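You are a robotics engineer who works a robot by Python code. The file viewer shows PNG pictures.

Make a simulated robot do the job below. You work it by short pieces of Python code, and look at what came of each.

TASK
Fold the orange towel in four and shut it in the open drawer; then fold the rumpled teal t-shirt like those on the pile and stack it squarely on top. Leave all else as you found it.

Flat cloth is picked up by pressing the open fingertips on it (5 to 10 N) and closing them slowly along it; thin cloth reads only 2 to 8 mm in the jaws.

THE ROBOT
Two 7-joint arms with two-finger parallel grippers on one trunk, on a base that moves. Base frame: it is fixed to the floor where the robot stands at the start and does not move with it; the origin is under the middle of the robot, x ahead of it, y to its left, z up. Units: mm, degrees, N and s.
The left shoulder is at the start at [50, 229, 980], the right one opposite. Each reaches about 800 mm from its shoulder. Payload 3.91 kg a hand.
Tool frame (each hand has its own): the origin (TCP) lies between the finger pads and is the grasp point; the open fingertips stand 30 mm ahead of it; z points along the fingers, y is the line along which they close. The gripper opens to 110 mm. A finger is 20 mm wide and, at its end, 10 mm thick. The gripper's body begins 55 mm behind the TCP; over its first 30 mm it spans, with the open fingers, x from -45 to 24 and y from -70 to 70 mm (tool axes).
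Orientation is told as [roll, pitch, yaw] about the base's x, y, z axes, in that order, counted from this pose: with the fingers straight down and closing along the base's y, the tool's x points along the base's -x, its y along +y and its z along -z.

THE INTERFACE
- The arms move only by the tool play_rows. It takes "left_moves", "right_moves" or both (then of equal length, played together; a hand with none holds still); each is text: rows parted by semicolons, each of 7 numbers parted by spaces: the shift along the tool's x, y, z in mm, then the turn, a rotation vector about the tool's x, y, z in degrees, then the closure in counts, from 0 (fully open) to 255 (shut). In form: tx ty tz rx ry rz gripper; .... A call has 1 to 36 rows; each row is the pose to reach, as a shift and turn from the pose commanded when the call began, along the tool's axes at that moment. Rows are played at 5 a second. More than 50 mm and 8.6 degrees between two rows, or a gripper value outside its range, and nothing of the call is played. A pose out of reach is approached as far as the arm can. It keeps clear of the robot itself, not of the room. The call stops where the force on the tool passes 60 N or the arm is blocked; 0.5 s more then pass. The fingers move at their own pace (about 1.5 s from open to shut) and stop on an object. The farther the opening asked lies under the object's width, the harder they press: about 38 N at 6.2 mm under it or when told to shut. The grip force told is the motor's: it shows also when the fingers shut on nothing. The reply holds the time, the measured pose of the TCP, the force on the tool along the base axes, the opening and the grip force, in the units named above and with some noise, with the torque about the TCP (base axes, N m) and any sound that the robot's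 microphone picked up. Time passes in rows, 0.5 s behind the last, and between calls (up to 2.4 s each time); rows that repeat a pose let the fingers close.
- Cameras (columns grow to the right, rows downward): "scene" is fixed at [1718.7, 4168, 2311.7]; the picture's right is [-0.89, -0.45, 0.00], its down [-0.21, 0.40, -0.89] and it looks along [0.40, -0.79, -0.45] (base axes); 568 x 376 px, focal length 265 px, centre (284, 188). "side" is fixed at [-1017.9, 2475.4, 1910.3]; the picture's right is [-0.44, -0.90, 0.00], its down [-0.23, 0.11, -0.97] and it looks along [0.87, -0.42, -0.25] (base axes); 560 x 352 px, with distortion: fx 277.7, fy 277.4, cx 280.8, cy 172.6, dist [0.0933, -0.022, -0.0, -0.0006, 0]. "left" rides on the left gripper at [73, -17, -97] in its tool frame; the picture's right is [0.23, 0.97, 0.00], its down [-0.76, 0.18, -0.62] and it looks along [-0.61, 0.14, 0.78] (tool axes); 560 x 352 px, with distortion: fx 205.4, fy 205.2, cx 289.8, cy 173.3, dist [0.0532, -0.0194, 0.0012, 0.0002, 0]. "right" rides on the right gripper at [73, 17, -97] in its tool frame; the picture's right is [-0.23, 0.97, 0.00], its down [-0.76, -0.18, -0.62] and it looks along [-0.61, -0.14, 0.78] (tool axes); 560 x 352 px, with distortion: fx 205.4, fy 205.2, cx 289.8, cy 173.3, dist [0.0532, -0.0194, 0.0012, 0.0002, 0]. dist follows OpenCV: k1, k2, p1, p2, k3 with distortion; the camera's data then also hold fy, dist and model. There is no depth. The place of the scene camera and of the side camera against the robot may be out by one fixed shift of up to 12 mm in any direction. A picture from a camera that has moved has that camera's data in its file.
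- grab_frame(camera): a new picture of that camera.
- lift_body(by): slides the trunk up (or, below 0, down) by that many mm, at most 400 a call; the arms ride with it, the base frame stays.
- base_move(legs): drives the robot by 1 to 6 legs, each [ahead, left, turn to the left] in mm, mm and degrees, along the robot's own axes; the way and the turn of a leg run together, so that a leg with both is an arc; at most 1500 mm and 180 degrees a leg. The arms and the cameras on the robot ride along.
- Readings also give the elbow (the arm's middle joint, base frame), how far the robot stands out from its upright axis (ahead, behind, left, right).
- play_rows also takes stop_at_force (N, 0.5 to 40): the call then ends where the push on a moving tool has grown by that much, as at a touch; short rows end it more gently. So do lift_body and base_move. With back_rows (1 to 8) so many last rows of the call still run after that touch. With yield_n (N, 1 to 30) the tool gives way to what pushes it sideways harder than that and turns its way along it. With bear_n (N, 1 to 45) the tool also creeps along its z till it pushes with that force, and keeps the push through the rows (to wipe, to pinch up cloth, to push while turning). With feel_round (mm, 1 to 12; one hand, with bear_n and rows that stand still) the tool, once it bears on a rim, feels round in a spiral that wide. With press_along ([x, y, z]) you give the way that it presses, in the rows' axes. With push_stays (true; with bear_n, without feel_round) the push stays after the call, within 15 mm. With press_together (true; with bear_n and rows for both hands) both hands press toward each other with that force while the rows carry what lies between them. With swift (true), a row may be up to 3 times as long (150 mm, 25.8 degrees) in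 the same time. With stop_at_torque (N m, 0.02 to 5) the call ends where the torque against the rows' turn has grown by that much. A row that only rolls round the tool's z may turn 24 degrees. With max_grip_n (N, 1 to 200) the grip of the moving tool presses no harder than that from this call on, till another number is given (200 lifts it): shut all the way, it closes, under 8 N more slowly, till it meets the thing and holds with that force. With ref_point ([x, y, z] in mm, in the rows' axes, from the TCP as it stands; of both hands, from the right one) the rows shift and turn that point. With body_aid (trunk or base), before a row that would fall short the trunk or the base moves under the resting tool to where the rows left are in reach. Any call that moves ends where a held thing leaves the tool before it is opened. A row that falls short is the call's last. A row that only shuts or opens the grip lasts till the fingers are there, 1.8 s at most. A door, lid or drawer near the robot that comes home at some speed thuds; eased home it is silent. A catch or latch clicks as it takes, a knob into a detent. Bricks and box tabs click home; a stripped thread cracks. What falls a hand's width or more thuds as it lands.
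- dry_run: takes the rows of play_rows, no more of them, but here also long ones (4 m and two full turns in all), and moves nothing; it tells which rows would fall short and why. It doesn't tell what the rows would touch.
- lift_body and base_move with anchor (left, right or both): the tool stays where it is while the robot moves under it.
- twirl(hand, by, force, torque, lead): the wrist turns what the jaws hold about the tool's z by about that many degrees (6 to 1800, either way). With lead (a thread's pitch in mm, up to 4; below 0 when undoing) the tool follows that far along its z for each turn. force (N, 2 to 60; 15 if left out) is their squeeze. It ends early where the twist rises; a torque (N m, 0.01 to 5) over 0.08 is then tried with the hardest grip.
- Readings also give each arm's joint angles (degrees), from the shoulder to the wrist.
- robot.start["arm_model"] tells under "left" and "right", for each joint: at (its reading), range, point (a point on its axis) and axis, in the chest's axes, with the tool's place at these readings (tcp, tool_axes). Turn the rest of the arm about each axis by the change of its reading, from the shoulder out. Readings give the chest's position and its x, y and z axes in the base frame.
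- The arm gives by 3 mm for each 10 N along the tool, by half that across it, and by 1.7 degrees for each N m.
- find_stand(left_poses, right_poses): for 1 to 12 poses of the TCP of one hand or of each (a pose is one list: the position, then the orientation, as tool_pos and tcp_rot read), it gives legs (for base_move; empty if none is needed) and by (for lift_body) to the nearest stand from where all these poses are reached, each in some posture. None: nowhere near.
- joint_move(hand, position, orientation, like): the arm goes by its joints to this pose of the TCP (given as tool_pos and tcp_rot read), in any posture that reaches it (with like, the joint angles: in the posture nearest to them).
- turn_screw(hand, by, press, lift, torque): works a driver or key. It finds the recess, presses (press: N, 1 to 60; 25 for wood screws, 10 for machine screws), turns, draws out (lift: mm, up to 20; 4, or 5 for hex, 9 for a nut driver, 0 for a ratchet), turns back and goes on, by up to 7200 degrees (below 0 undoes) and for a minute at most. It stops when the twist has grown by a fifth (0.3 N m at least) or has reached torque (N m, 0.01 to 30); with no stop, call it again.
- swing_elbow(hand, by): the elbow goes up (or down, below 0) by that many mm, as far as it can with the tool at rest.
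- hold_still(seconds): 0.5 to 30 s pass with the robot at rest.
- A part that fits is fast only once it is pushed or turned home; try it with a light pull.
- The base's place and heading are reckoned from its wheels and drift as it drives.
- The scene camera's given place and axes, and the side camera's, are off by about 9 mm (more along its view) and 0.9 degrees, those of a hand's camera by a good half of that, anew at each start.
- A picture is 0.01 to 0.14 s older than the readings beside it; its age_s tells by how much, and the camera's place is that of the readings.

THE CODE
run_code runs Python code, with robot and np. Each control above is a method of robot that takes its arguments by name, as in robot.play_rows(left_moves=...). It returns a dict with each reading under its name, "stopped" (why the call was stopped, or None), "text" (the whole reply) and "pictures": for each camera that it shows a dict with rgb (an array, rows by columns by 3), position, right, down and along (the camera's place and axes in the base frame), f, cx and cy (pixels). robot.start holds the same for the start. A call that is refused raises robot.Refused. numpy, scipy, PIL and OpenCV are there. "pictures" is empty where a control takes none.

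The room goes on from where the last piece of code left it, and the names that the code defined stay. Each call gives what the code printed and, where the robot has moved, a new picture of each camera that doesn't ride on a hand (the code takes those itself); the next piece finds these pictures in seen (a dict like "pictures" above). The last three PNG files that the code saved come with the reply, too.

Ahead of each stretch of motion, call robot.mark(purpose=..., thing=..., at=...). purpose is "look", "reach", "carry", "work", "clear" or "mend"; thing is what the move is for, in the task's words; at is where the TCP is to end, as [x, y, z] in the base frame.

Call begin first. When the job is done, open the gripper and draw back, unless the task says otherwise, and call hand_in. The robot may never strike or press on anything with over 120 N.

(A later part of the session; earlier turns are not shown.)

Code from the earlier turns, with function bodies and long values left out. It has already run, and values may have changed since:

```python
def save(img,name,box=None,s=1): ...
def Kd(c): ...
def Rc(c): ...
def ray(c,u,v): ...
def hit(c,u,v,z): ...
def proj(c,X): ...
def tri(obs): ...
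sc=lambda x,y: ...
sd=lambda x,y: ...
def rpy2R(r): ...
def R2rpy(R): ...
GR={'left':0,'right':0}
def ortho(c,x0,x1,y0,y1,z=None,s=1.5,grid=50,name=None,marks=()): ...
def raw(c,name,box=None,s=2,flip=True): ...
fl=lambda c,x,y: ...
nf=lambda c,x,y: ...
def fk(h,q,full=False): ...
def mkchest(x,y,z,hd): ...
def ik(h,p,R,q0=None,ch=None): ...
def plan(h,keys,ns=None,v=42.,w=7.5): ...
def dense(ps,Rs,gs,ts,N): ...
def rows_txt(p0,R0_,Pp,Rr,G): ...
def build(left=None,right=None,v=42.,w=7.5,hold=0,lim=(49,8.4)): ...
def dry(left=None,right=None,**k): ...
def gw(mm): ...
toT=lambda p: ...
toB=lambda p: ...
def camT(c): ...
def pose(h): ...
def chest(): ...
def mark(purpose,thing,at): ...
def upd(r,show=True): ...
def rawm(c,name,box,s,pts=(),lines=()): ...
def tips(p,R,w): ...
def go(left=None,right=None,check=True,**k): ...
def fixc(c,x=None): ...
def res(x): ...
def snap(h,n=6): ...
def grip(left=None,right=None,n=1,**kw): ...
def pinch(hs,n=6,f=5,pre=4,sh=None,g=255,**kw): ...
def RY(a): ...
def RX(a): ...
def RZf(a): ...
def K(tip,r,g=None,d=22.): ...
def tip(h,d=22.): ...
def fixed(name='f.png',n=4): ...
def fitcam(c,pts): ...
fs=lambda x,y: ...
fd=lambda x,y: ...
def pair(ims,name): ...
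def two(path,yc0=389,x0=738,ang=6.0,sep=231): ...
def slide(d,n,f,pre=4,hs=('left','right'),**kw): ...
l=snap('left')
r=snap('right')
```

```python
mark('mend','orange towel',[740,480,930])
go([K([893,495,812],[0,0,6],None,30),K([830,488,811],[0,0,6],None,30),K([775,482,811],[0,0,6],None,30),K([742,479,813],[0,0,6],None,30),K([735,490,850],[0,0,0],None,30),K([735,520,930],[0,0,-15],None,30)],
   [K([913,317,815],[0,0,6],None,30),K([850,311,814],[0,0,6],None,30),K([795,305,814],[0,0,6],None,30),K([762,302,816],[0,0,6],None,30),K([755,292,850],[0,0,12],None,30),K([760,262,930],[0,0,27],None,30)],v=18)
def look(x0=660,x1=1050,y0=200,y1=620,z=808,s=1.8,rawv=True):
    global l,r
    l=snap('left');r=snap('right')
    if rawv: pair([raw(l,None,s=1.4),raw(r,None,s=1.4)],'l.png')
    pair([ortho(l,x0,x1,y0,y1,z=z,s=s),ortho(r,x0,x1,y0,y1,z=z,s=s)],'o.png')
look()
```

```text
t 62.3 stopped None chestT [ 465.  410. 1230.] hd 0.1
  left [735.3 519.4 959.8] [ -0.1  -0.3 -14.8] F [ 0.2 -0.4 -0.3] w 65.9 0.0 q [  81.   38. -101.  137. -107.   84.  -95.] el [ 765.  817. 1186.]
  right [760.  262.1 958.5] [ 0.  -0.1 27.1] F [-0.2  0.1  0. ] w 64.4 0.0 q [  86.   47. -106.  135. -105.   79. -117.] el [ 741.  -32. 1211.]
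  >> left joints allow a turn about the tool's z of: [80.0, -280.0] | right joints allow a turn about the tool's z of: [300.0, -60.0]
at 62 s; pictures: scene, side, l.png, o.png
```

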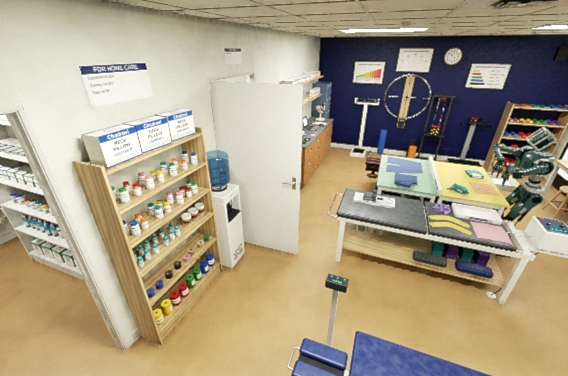

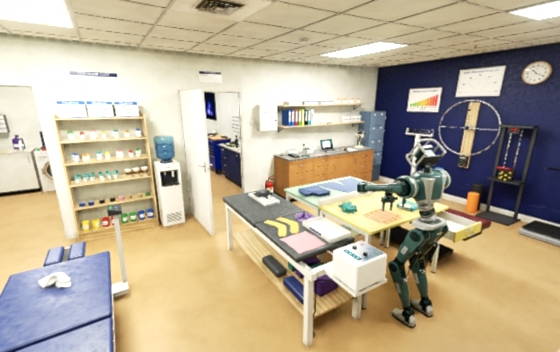

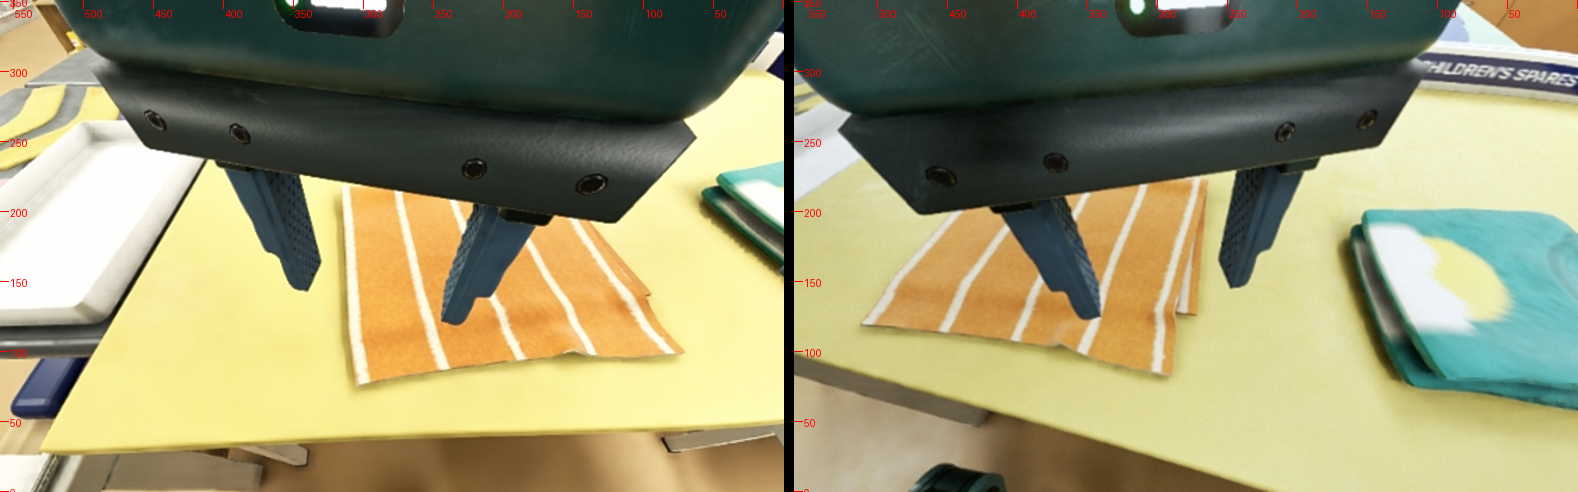

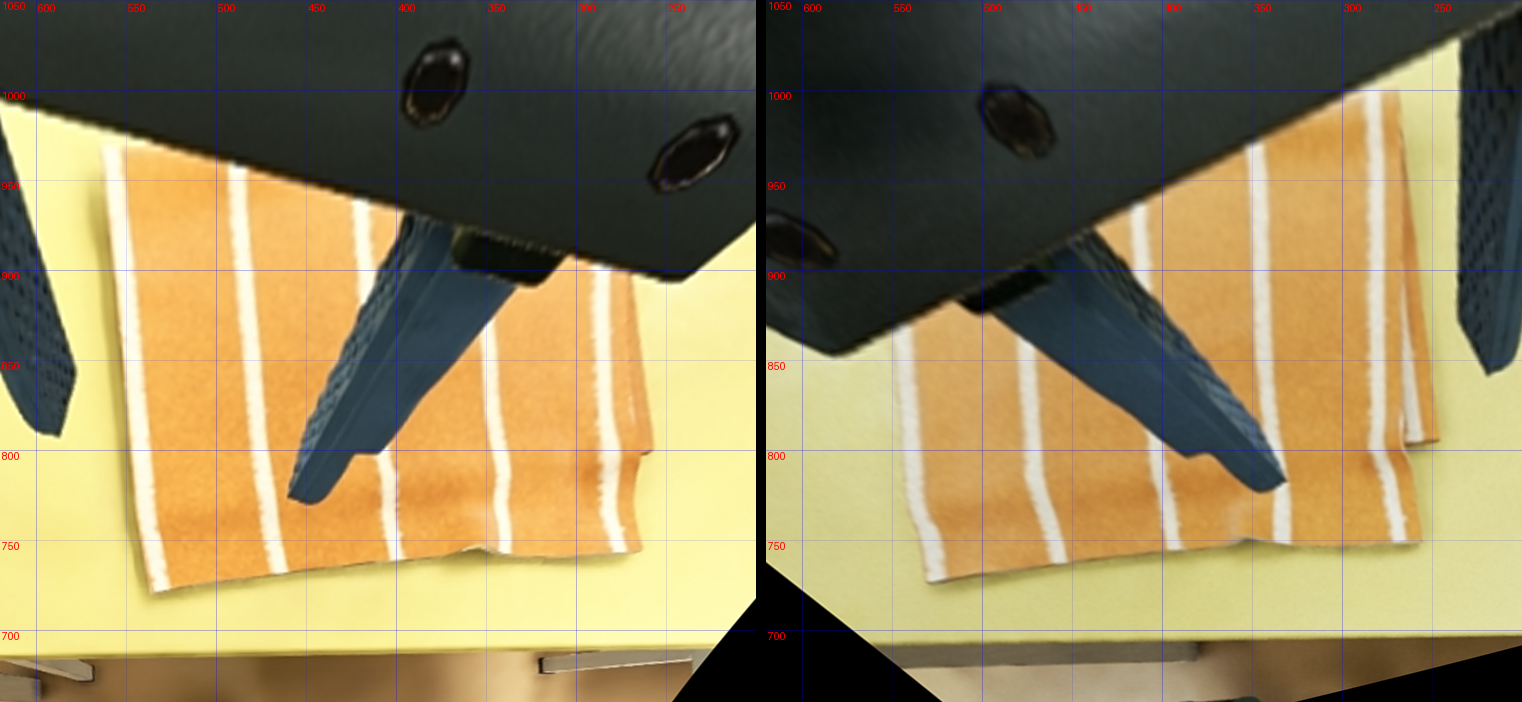

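```python
ZTH={'left':799.,'right':802.}
def pinch(hs,n=6,f=5,pre=4,during=None,g=255,**kw):
    a={}
    for h in hs:
        d=np.zeros(3) if not during or h not in during else pose(h)[1].T@np.array(during[h],float)
        rows=['0 0 0 0 0 0 %d'%GR[h]]*pre+['%.1f %.1f %.1f 0 0 0 %d'%(*(d*(i+1)/n),round(GR[h]+(g-GR[h])*(i+1)/n)) for i in range(n)]
        a[h+'_moves']='; '.join(rows);GR[h]=g
    return upd(robot.play_rows(**a,bear_n=f,**kw))
mark('mend','orange towel',[745,490,832])
go([K([744,508,850],[0,0,6],gw(44),30),K([745,507,803],[0,0,6],gw(44),30)],[K([765,288,850],[0,0,3],gw(44),30),K([765,290,806],[0,0,3],gw(44),30)],v=28)
pinch(['left','right'],f=6,pre=4,during={'left':[2,-20,0],'right':[-1,20,0]})
look()
```

```text
t 63.8 stopped None chestT [ 465.  409. 1230.] hd 0.1
  left [744.3 507.6 833.1] [0.1 0.3 5.6] F [0.9 0.  3.4] w 43.9 0.1 q [  66.   33. -109.  121. -125.   74.  -79.] el [ 757.  793. 1114.]
  right [765.1 289.4 835.7] [-0.1 -0.2  2.9] F [ 0.3 -0.1  0.6] w 43.9 0.0 q [  69.   37. -111.  120. -123.   71.  -91.] el [ 755.    9. 1132.]
  >> left joints allow a turn about the tool's z of: [110.0, -290.0] | right joints allow a turn about the tool's z of: [310.0, -100.0]
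t 66.1 stopped None chestT [ 465.  410. 1230.] hd 0.1
  left [746.5 487.9 832.2] [0.5 0.1 5.9] F [0.3 2.1 6.8] w 4.3 37.6 q [  65.   29. -108.  118. -124.   76.  -77.] el [ 766.  774. 1108.]
  right [765.2 309.1 833.6] [-0.3 -0.5  3.1] F [ 0.  -1.9  7. ] w 7.2 5.3 q [  69.   33. -110.  118. -123.   73.  -89.] el [ 765.   27. 1125.]
  >> left joints allow a turn about the tool's z of: [120.0, -290.0] | right joints allow a turn about the tool's z of: [310.0, -100.0]
at 66 s; pictures: scene, side, l.png, o.png
```

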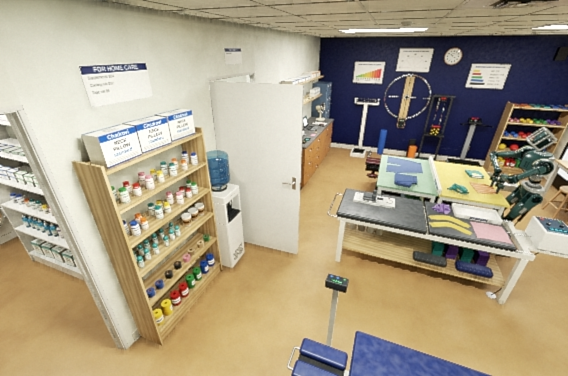

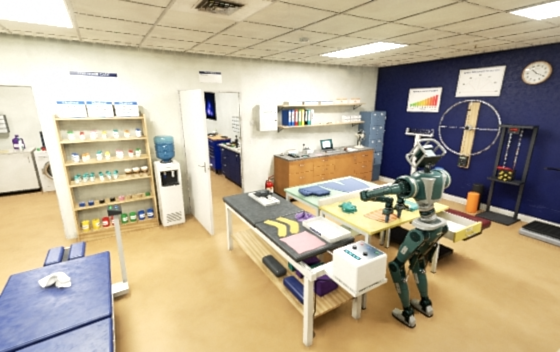

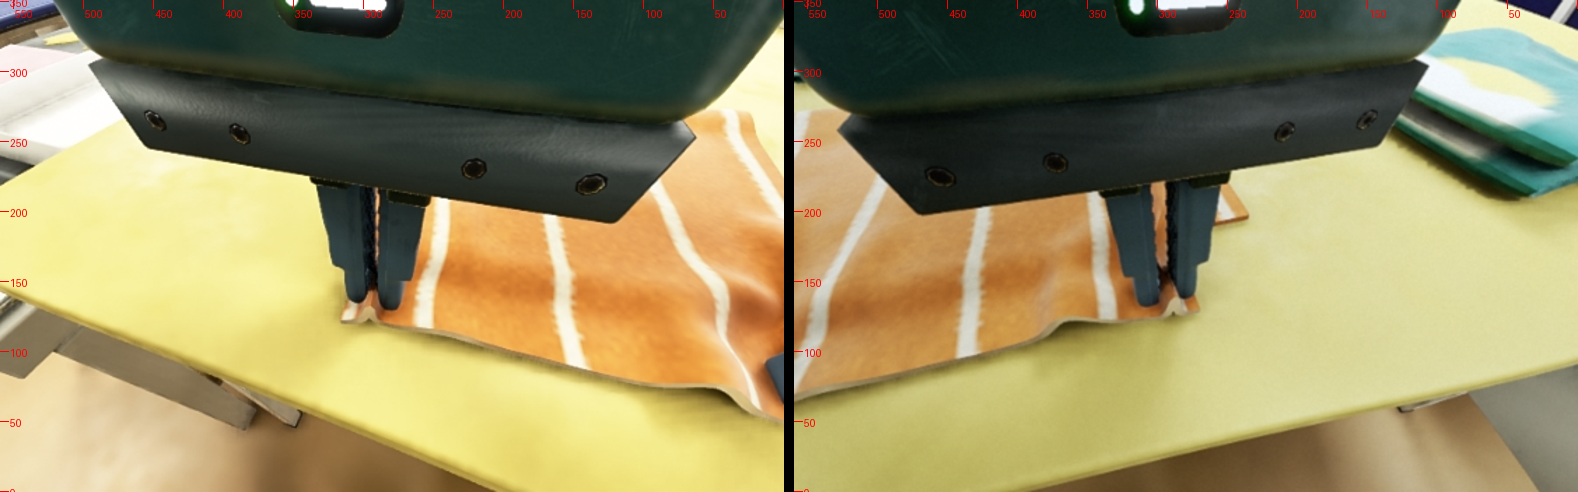

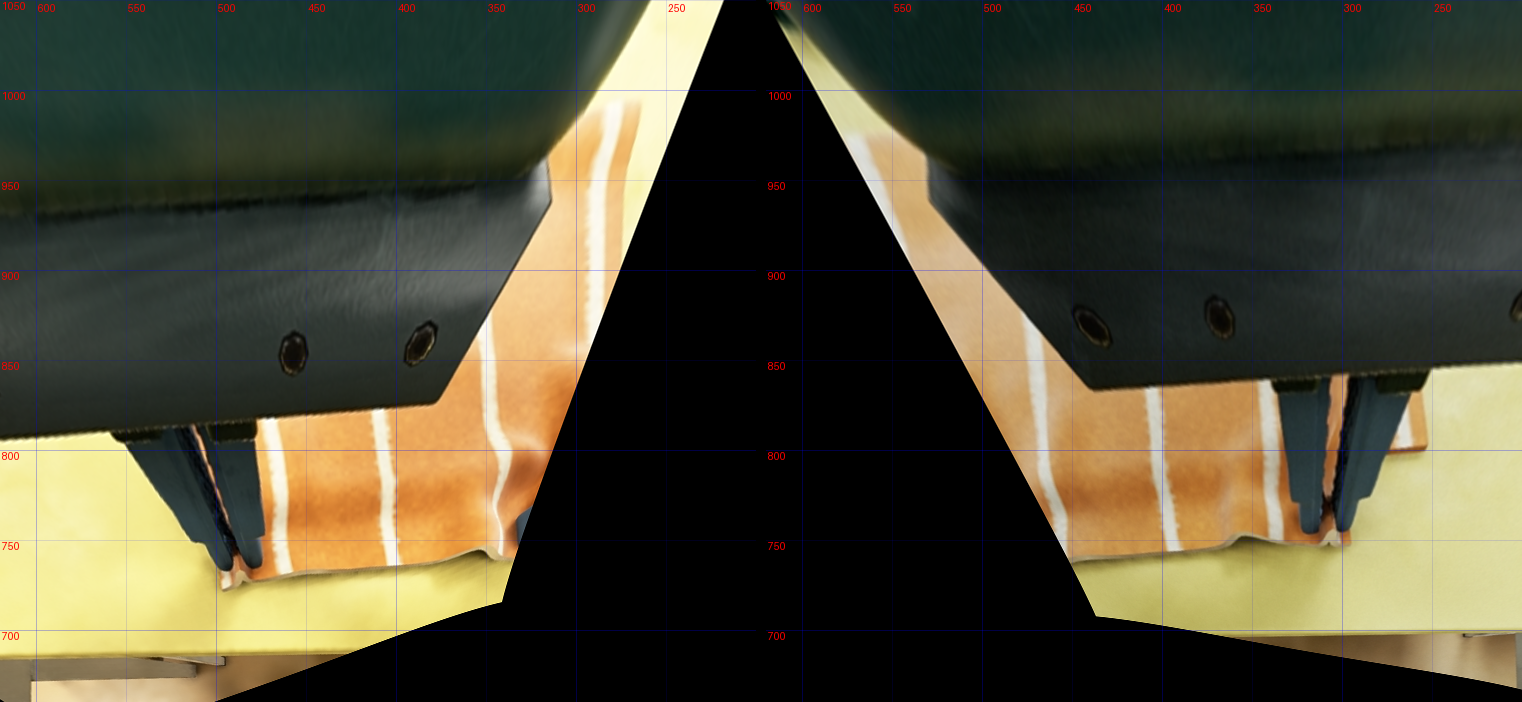

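```python
mark('mend','orange towel',[790,488,845])
pl_=[(790,858,0),(870,935,-3),(970,1015,-8),(1042,958,-14),(975,915,-8),(880,862,0),(825,830,0),(790,814,0)]
dx=[21,25,30,33,33,33,33,33]
go([K([x,488+(x-790)*.1,z],[0,p,6],None,30) for x,z,p in pl_],[K([x+d,306+(x-790)*.1,z+2],[0,p,5],None,30) for (x,z,p),d in zip(pl_,dx)],v=26)
look();fixed()
```

```text
t 72.2 stopped None chestT [ 465.  410. 1229.] hd 0.1
  left [789.3 487.5 842.4] [-0.2  0.1  6.1] F [ 0.5 -0.3  0.6] w 4.0 38.2 q [  68.   30. -105.  113. -119.   75.  -84.] el [ 770.  776. 1118.]
  right [822.1 306.7 844. ] [0.1 0.  4.6] F [0.3 0.1 0.6] w 4.0 38.1 q [  72.   33. -107.  110. -114.   71. -101.] el [ 771.   29. 1139.]
  >> left joints allow a turn about the tool's z of: [100.0, -300.0] | right joints allow a turn about the tool's z of: [320.0, -80.0]
at 72 s; pictures: scene, side, l.png, o.png, f.png
```

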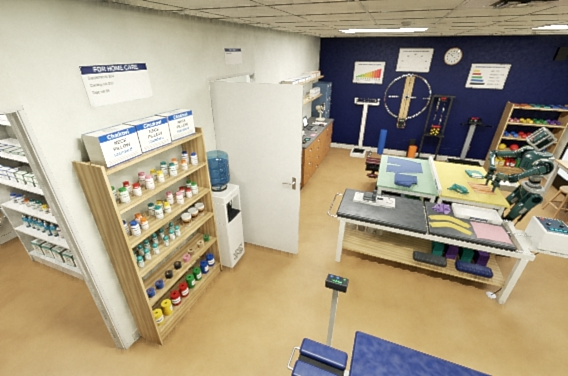

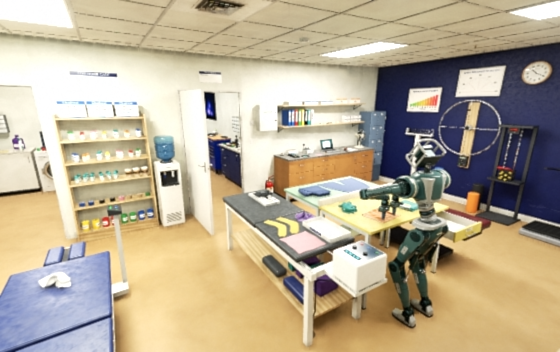

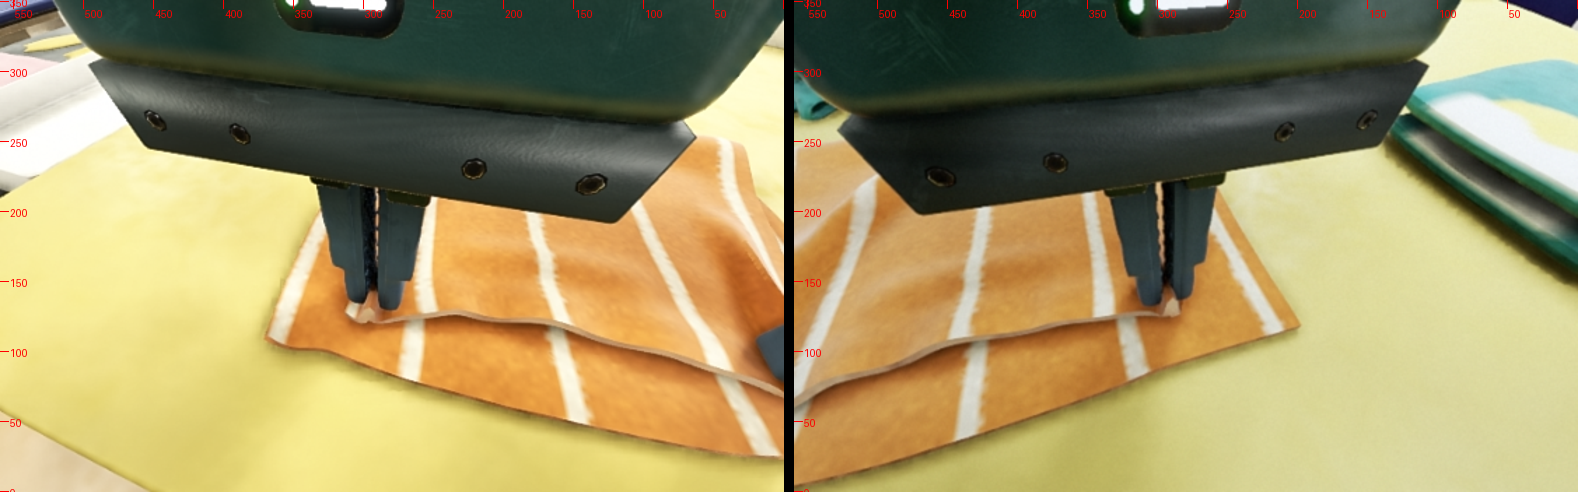

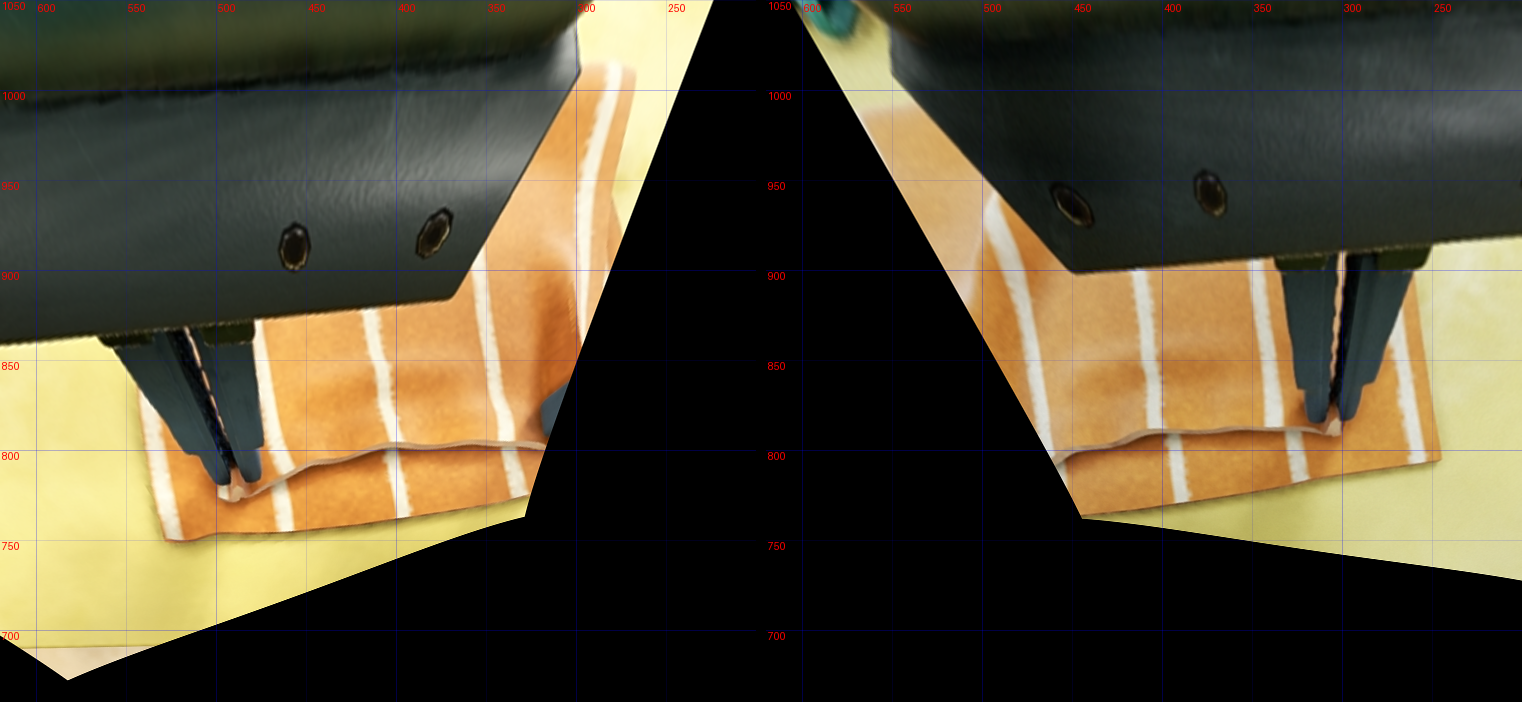

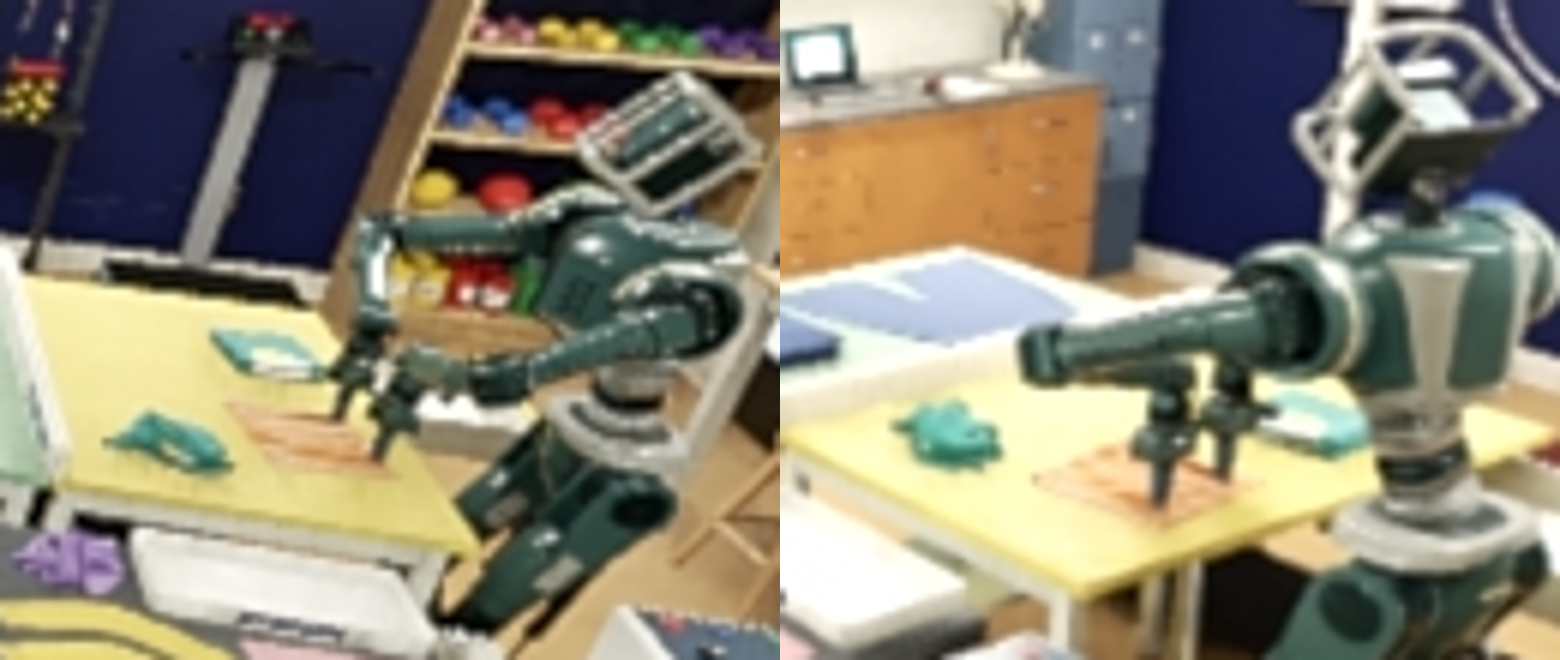

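```python
go([K([778,484,828],[0,0,8],None,30),K([768,481,812],[0,0,8],None,30)],[K([814,302,830],[0,0,8],None,30),K([807,299,814],[0,0,8],None,30)],v=12)
look(x0=700,x1=900,z=806,s=1.8,rawv=False)
```

```text
t 73.5 stopped None chestT [ 465.  410. 1229.] hd 0.1
  left [768.8 481.3 841.9] [-0.2  0.   7.7] F [0.1 0.1 0. ] w 4.0 38.2 q [  66.   29. -105.  116. -121.   76.  -79.] el [ 769.  772. 1112.]
  right [807.5 298.6 843.7] [0.1 0.1 8.2] F [0.1 0.1 0.8] w 4.0 38.3 q [  72.   35. -108.  113. -116.   71. -103.] el [ 767.   21. 1140.]
  >> left joints allow a turn about the tool's z of: [110.0, -290.0] | right joints allow a turn about the tool's z of: [320.0, -80.0]
at 74 s; pictures: scene, side, o.png
```

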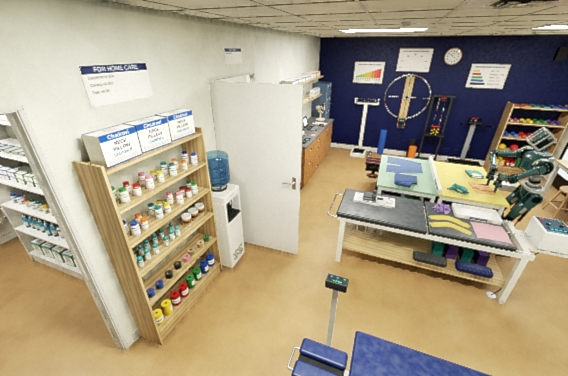

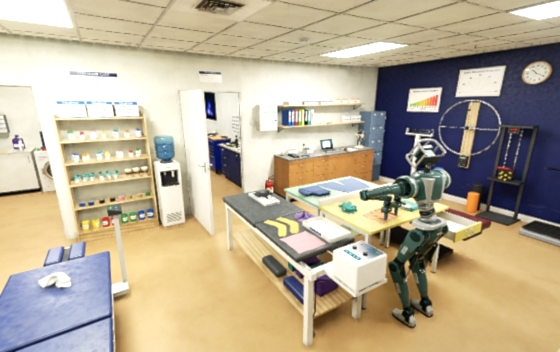

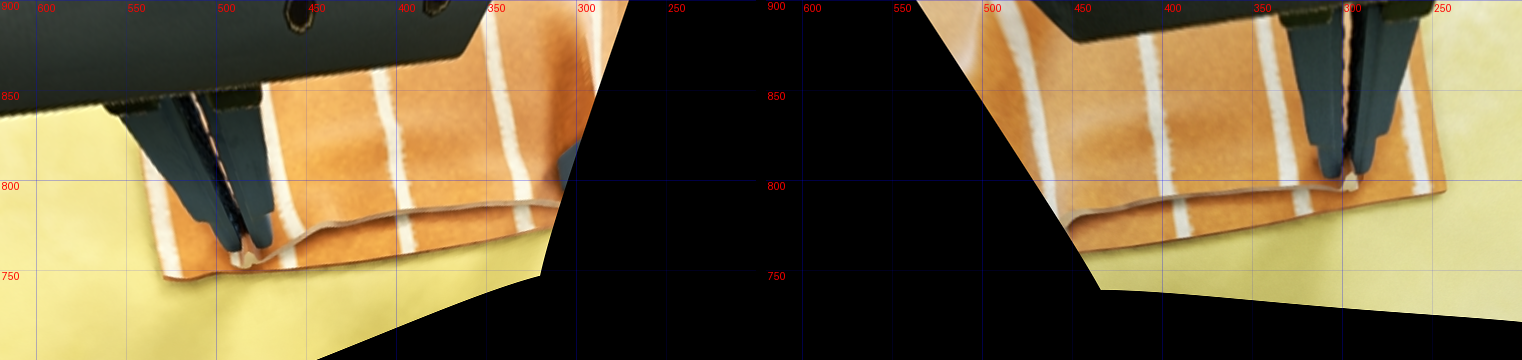

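```python
mark('clear','orange towel',[800,560,960])
go([K([765,482,809],[0,0,8],255,30),K([762,501,808],[0,0,8],gw(44),30),K([762,502,808],[0,0,8],gw(44),30),K([765,510,850],[0,0,4],gw(44),30),K([800,580,950],[0,0,-30],gw(50),30)],
   [K([804,298,812],[0,0,8],255,30),K([807,278,811],[0,0,8],gw(44),30),K([807,277,811],[0,0,8],gw(44),30),K([808,270,850],[0,0,12],gw(44),30),K([820,230,950],[0,0,35],gw(50),30)],v=12,w=6)
look(z=808)
```

```text
t 77.8 stopped None chestT [ 465.  410. 1230.] hd 0.1
  left [799.  580.1 980.4] [  0.    0.1 -29.8] F [-0.  -0.5  0.1] w 50.0 0.1 q [  86.   51.  -99.  130.  -99.   82. -131.] el [ 724.  868. 1213.]
  right [820.2 230.4 980.7] [ 0.   0.  34.9] F [-0.1  0.1  0.2] w 50.0 0.1 q [  90.   52. -103.  126.  -97.   80. -140.] el [ 724.  -49. 1227.]
  >> left joints allow a turn about the tool's z of: [40.0, -300.0] | right joints allow a turn about the tool's z of: [310.0, -30.0]
at 78 s; pictures: scene, side, l.png, o.png
```

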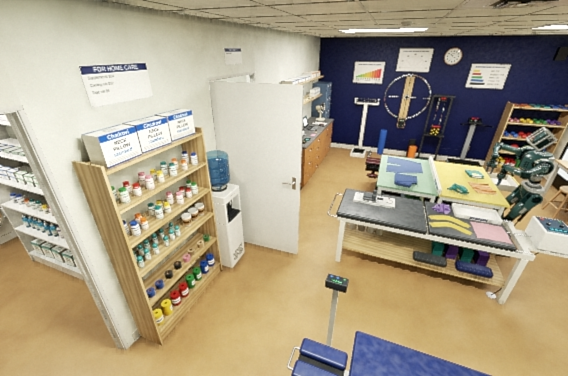

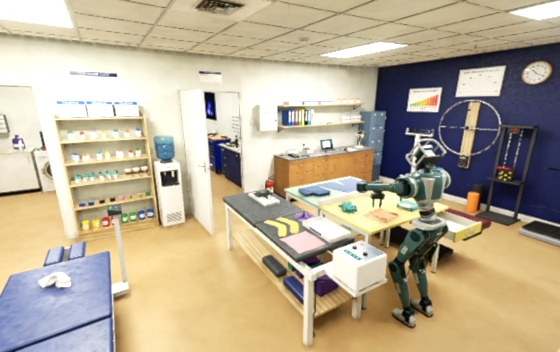

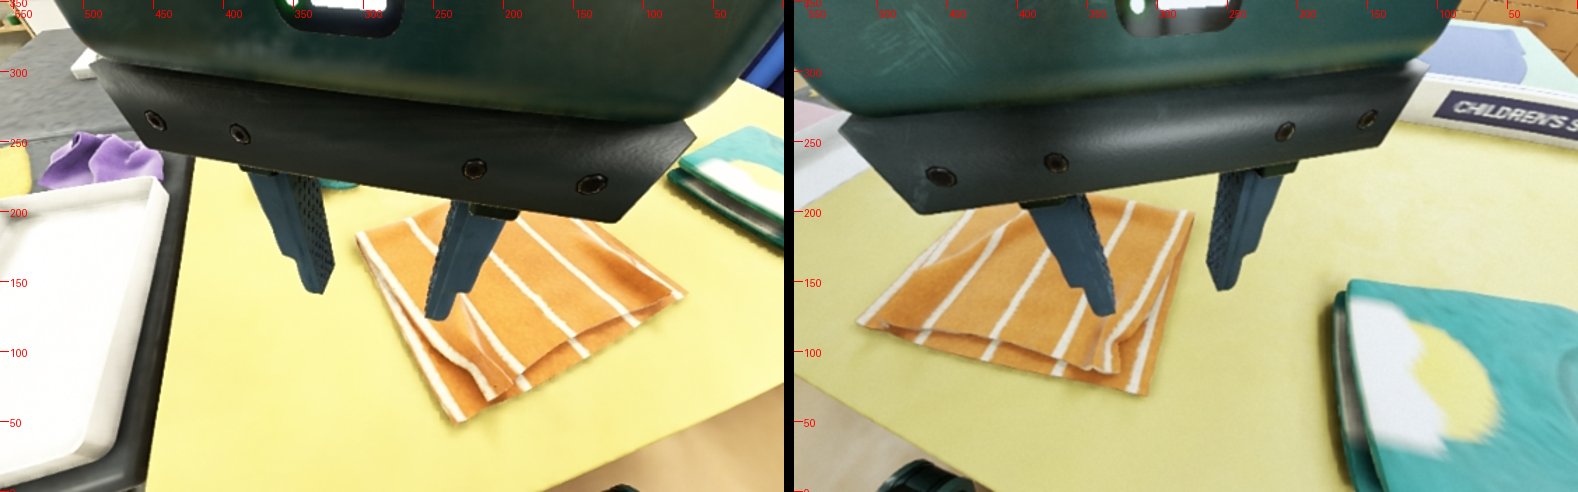

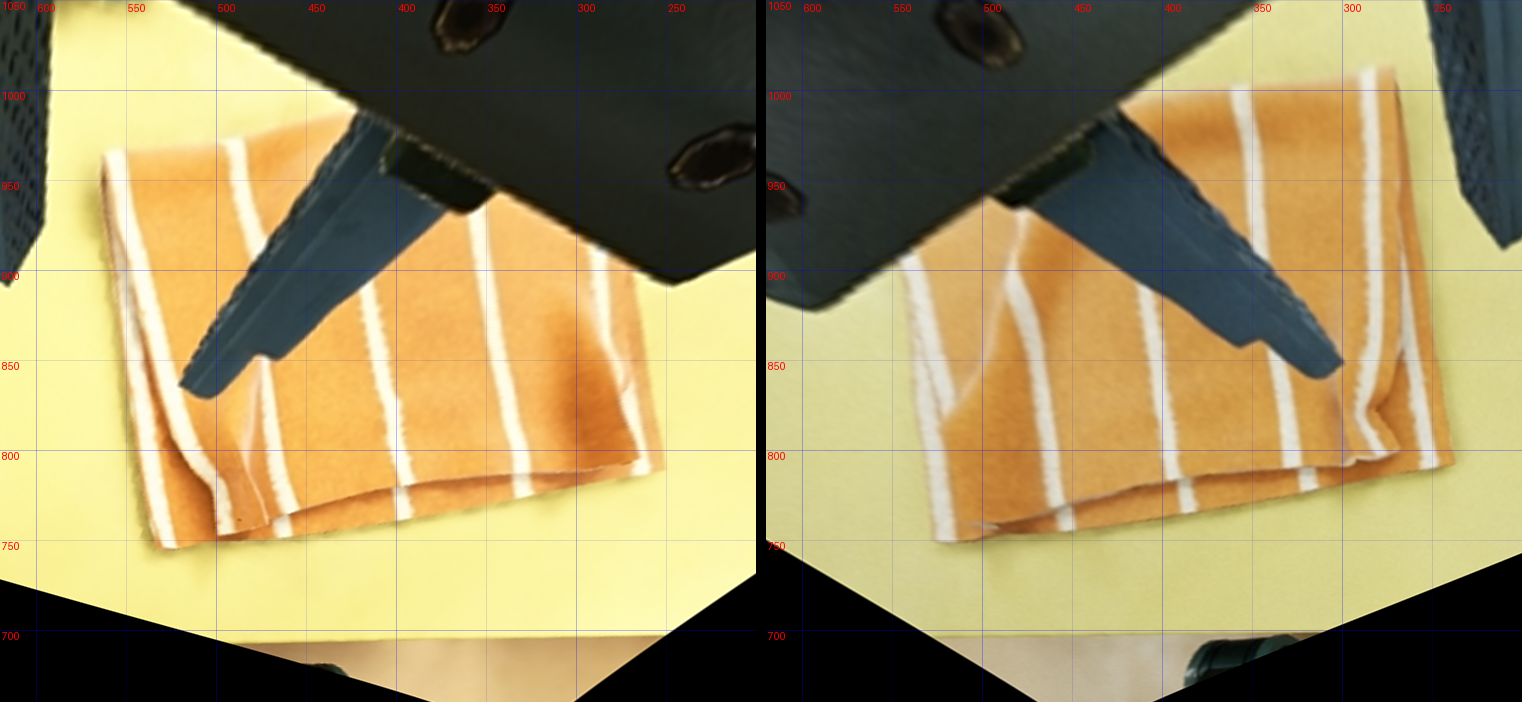

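```python
l=snap('left',12);r=snap('right',12);raw(l,'l.png',(150,40,320,200),6);raw(r,'r.png',(280,50,420,200),6)
```

```text
at 78 s; pictures: l.png, r.png
```

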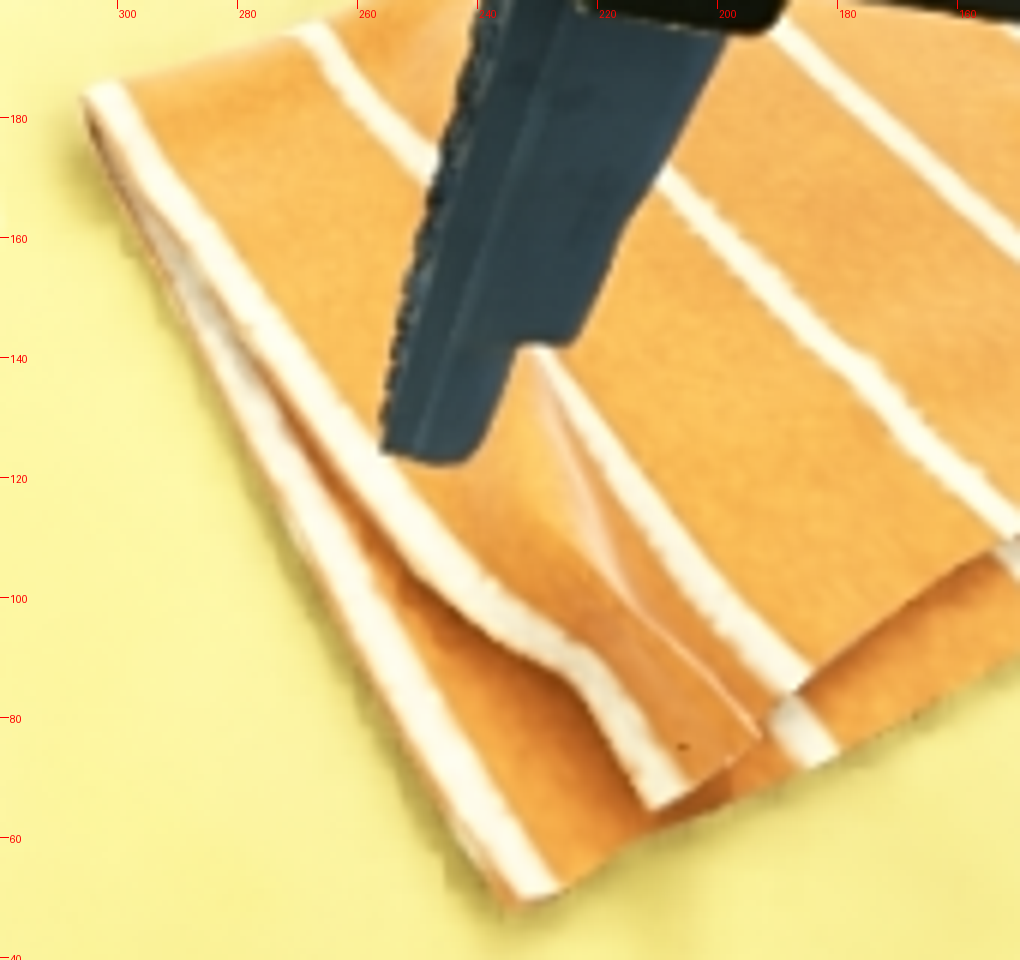

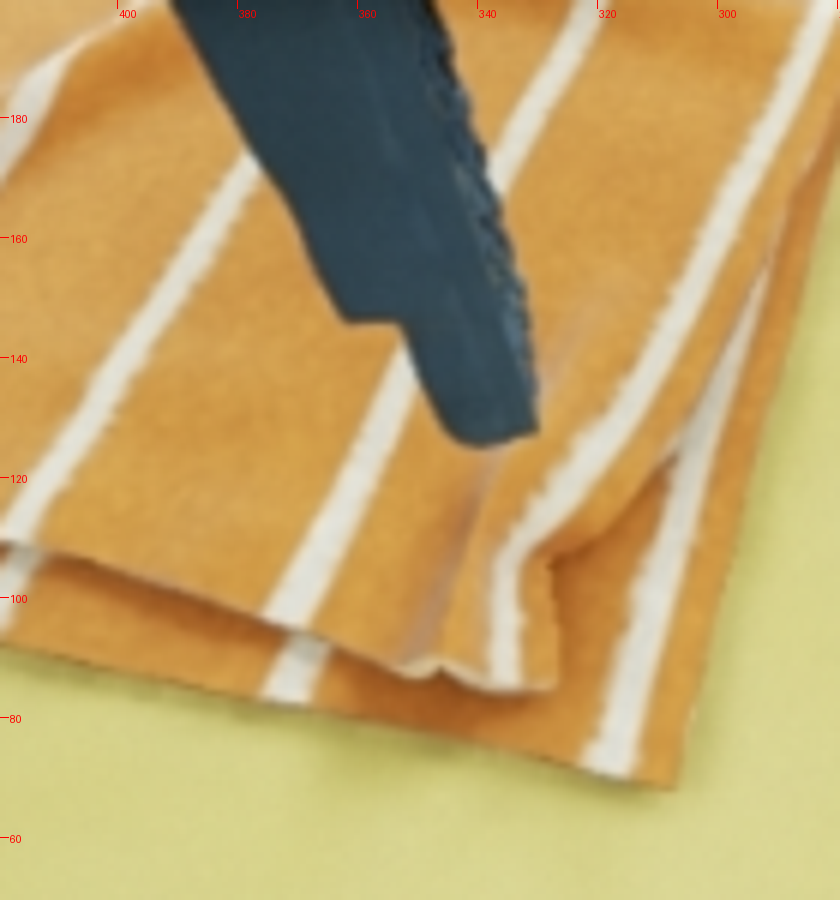

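```python
mark('mend','orange towel',[765,575,840])
go([K([786,484,850],[0,0,8],gw(60),30),K([785,482,809],[0,0,8],gw(60),30),K([777,520,808],[0,0,8],None,30),K([769,566,808],[0,0,8],None,30),K([775,580,850],[0,0,5],None,30),K([830,590,960],[0,0,-30],None,30)],
   [K([819,296,850],[0,0,8],gw(60),30),K([819,298,812],[0,0,8],gw(60),30),K([818,260,811],[0,0,8],None,30),K([817,214,811],[0,0,8],None,30),K([815,205,850],[0,0,12],None,30),K([790,230,960],[0,0,35],None,30)],v=20,w=7)
look(z=808)
```

```text
t 82.9 stopped None chestT [ 465.  410. 1230.] hd 0.1
  left [830.7 590.1 989.8] [  0.1   0.2 -29.9] F [-0.3 -0.5  0.1] w 60.8 0.1 q [  91.   51. -102.  124.  -95.   81. -137.] el [ 726.  866. 1230.]
  right [790.  229.7 989.2] [-0.1 -0.1 34.9] F [-0.1  0.   0. ] w 60.8 0.0 q [  92.   54. -104.  132.  -97.   80. -135.] el [ 716.  -57. 1233.]
  >> left joints allow a turn about the tool's z of: [30.0, -310.0] | right joints allow a turn about the tool's z of: [310.0, -30.0]
at 83 s; pictures: scene, side, l.png, o.png
```

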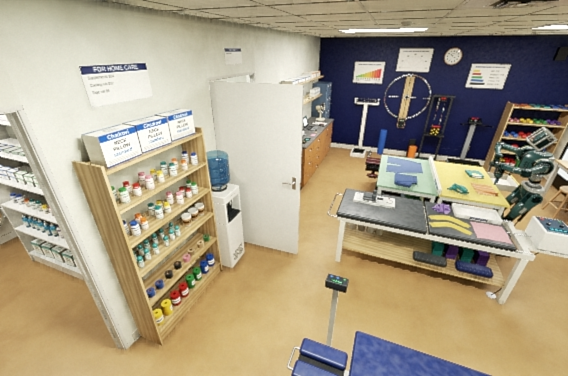

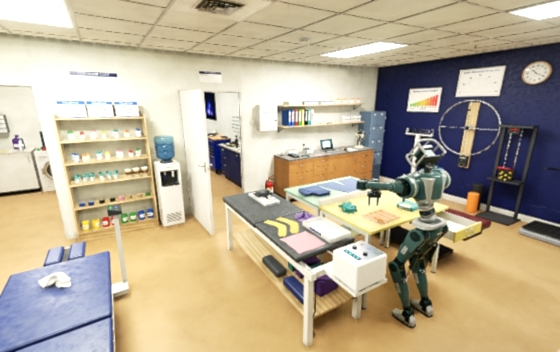

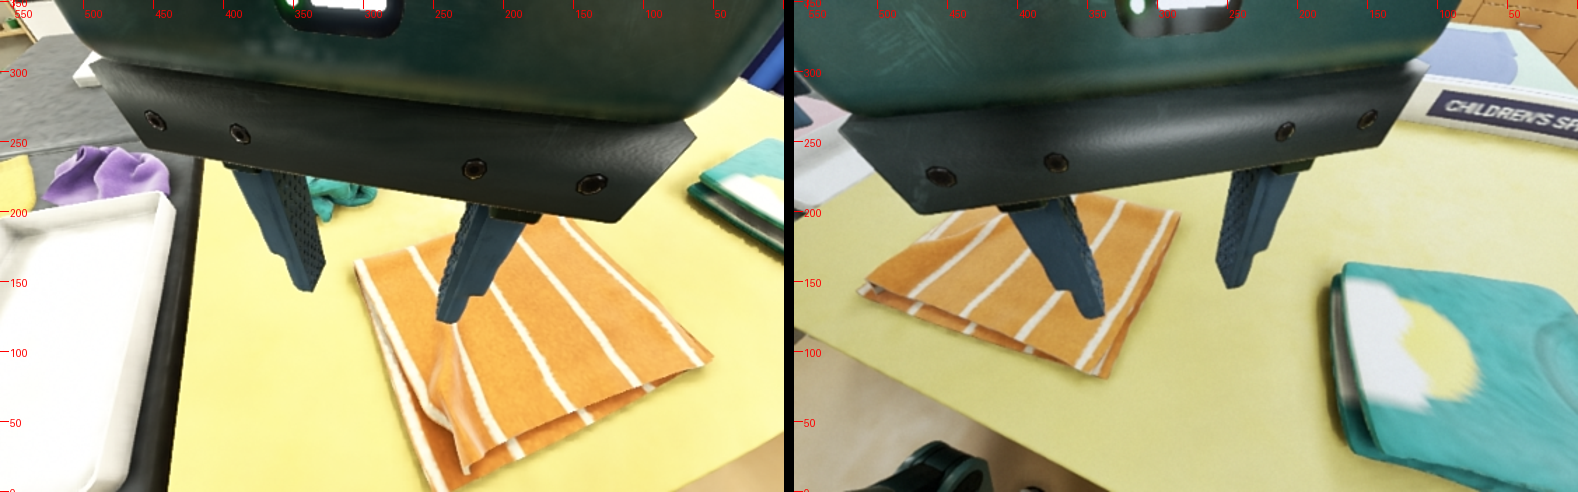

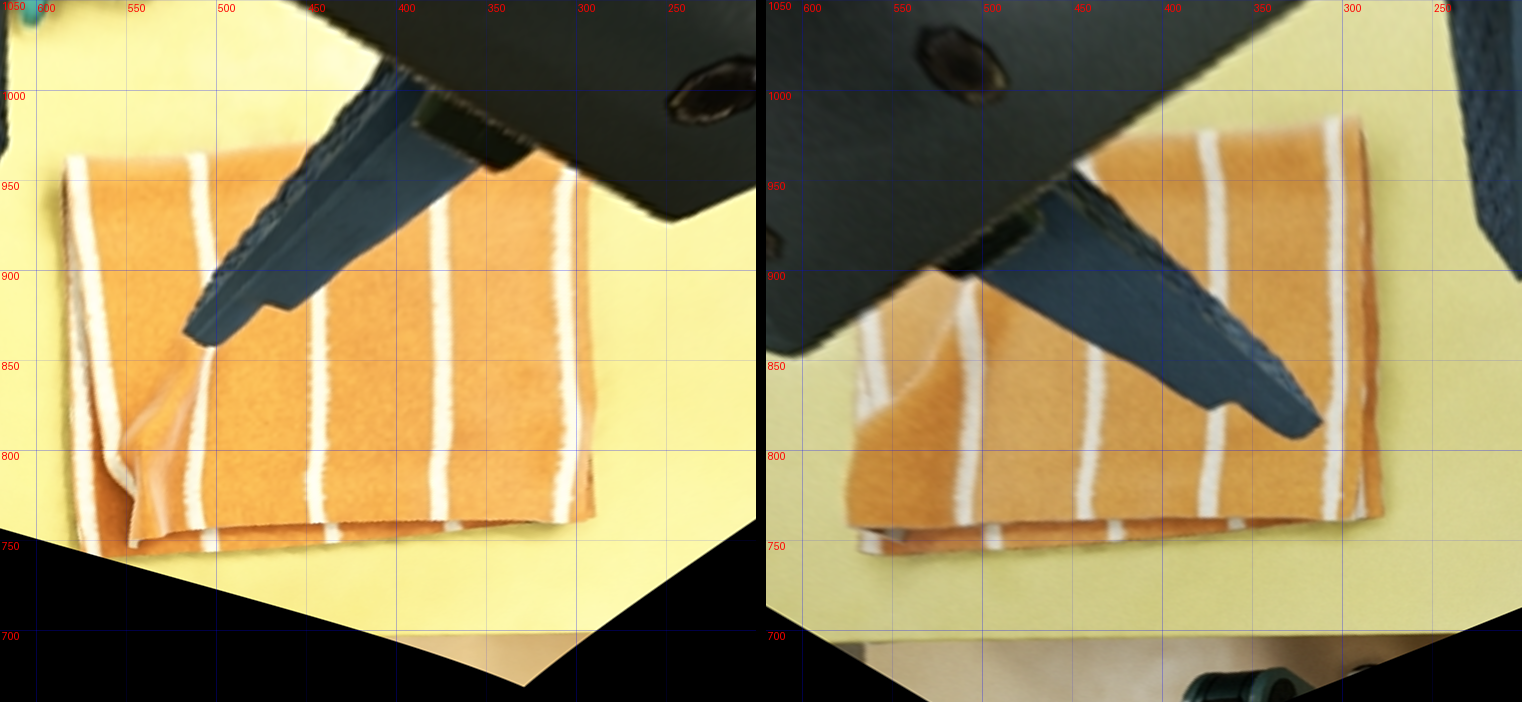

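```python
l=snap('left',12);r=snap('right',12);raw(l,'l.png',(170,0,310,140),7);raw(r,'r.png',(440,110,530,200),10)
```

```text
at 83 s; pictures: l.png, r.png
```

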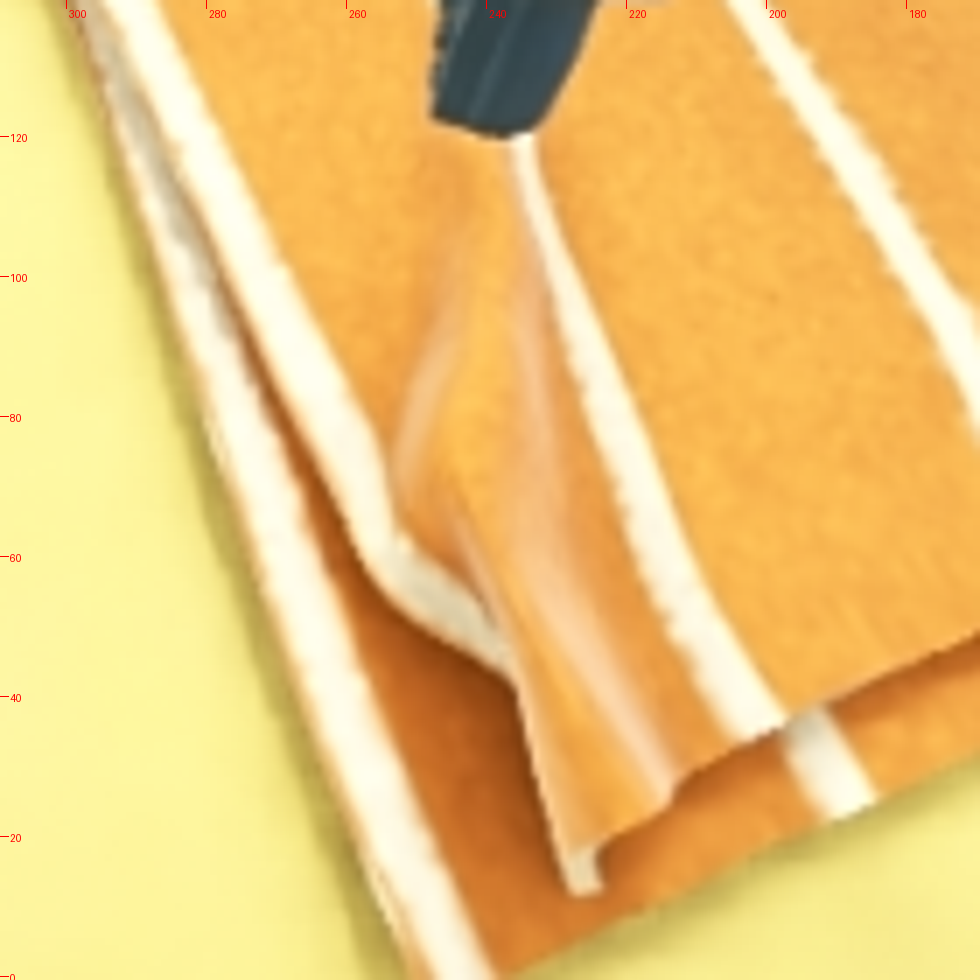

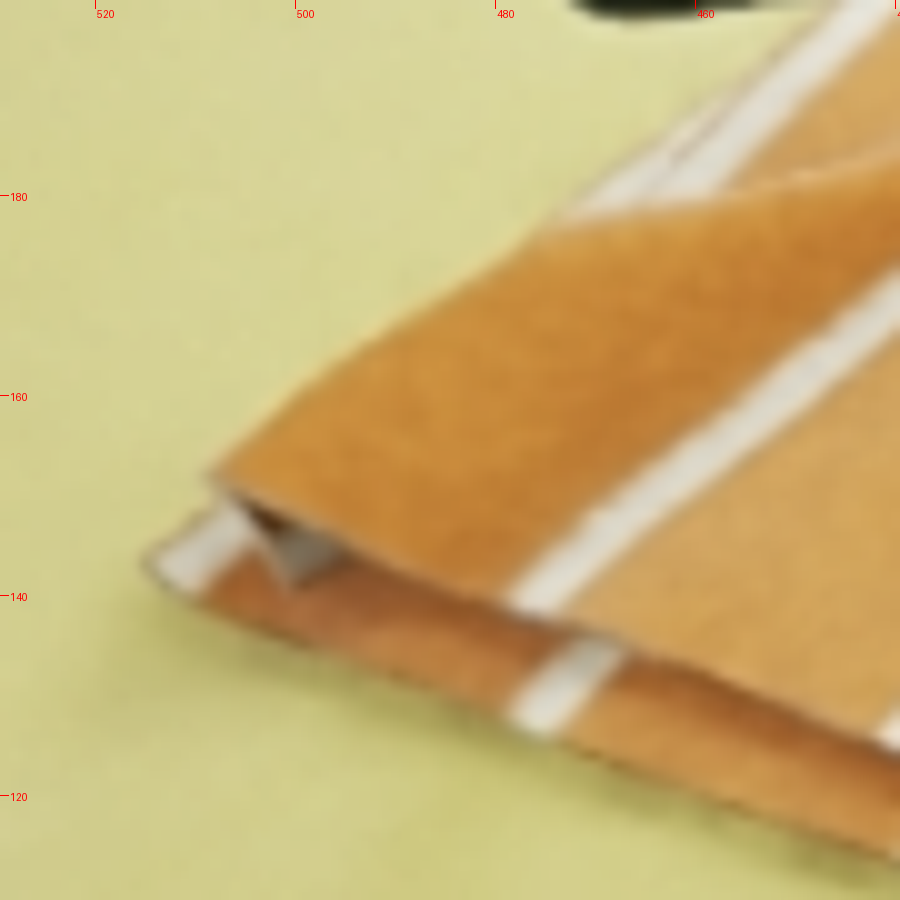

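```python
mark('reach','orange towel',[780,428,838])
kl=[K([790,470,900],[0,-6,-8],gw(52),30),K([781,428,840],[0,-8,2],gw(52),30)]
kr=[K([935,340,930],[0,4,15],gw(52),30),K([947,435,843],[0,8,2],gw(52),30)]
dry(kl,kr)
go(kl,kr,v=32)
look(z=808)
```

```text
dry 9 every row is in reach
t 85.6 stopped None chestT [ 465.  409. 1230.] hd 0.1
  left [776.8 426.7 869.2] [ 0.1 -8.   1.7] F [ 0.1 -0.1 -0.1] w 53.6 0.0 q [  72.   17. -107.  115. -124.   80.  -74.] el [ 799.  714. 1129.]
  right [950.2 435.5 871.5] [-0.3  8.3  1.9] F [ 0.2 -0.1  0.1] w 52.6 0.1 q [  76.   -0. -102.   57.  -88.   77. -124.] el [ 816.  201. 1151.]
  >> left joints allow a turn about the tool's z of: [120.0, -280.0] | right joints allow a turn about the tool's z of: [300.0, -40.0]
at 86 s; pictures: scene, side, l.png, o.png
```

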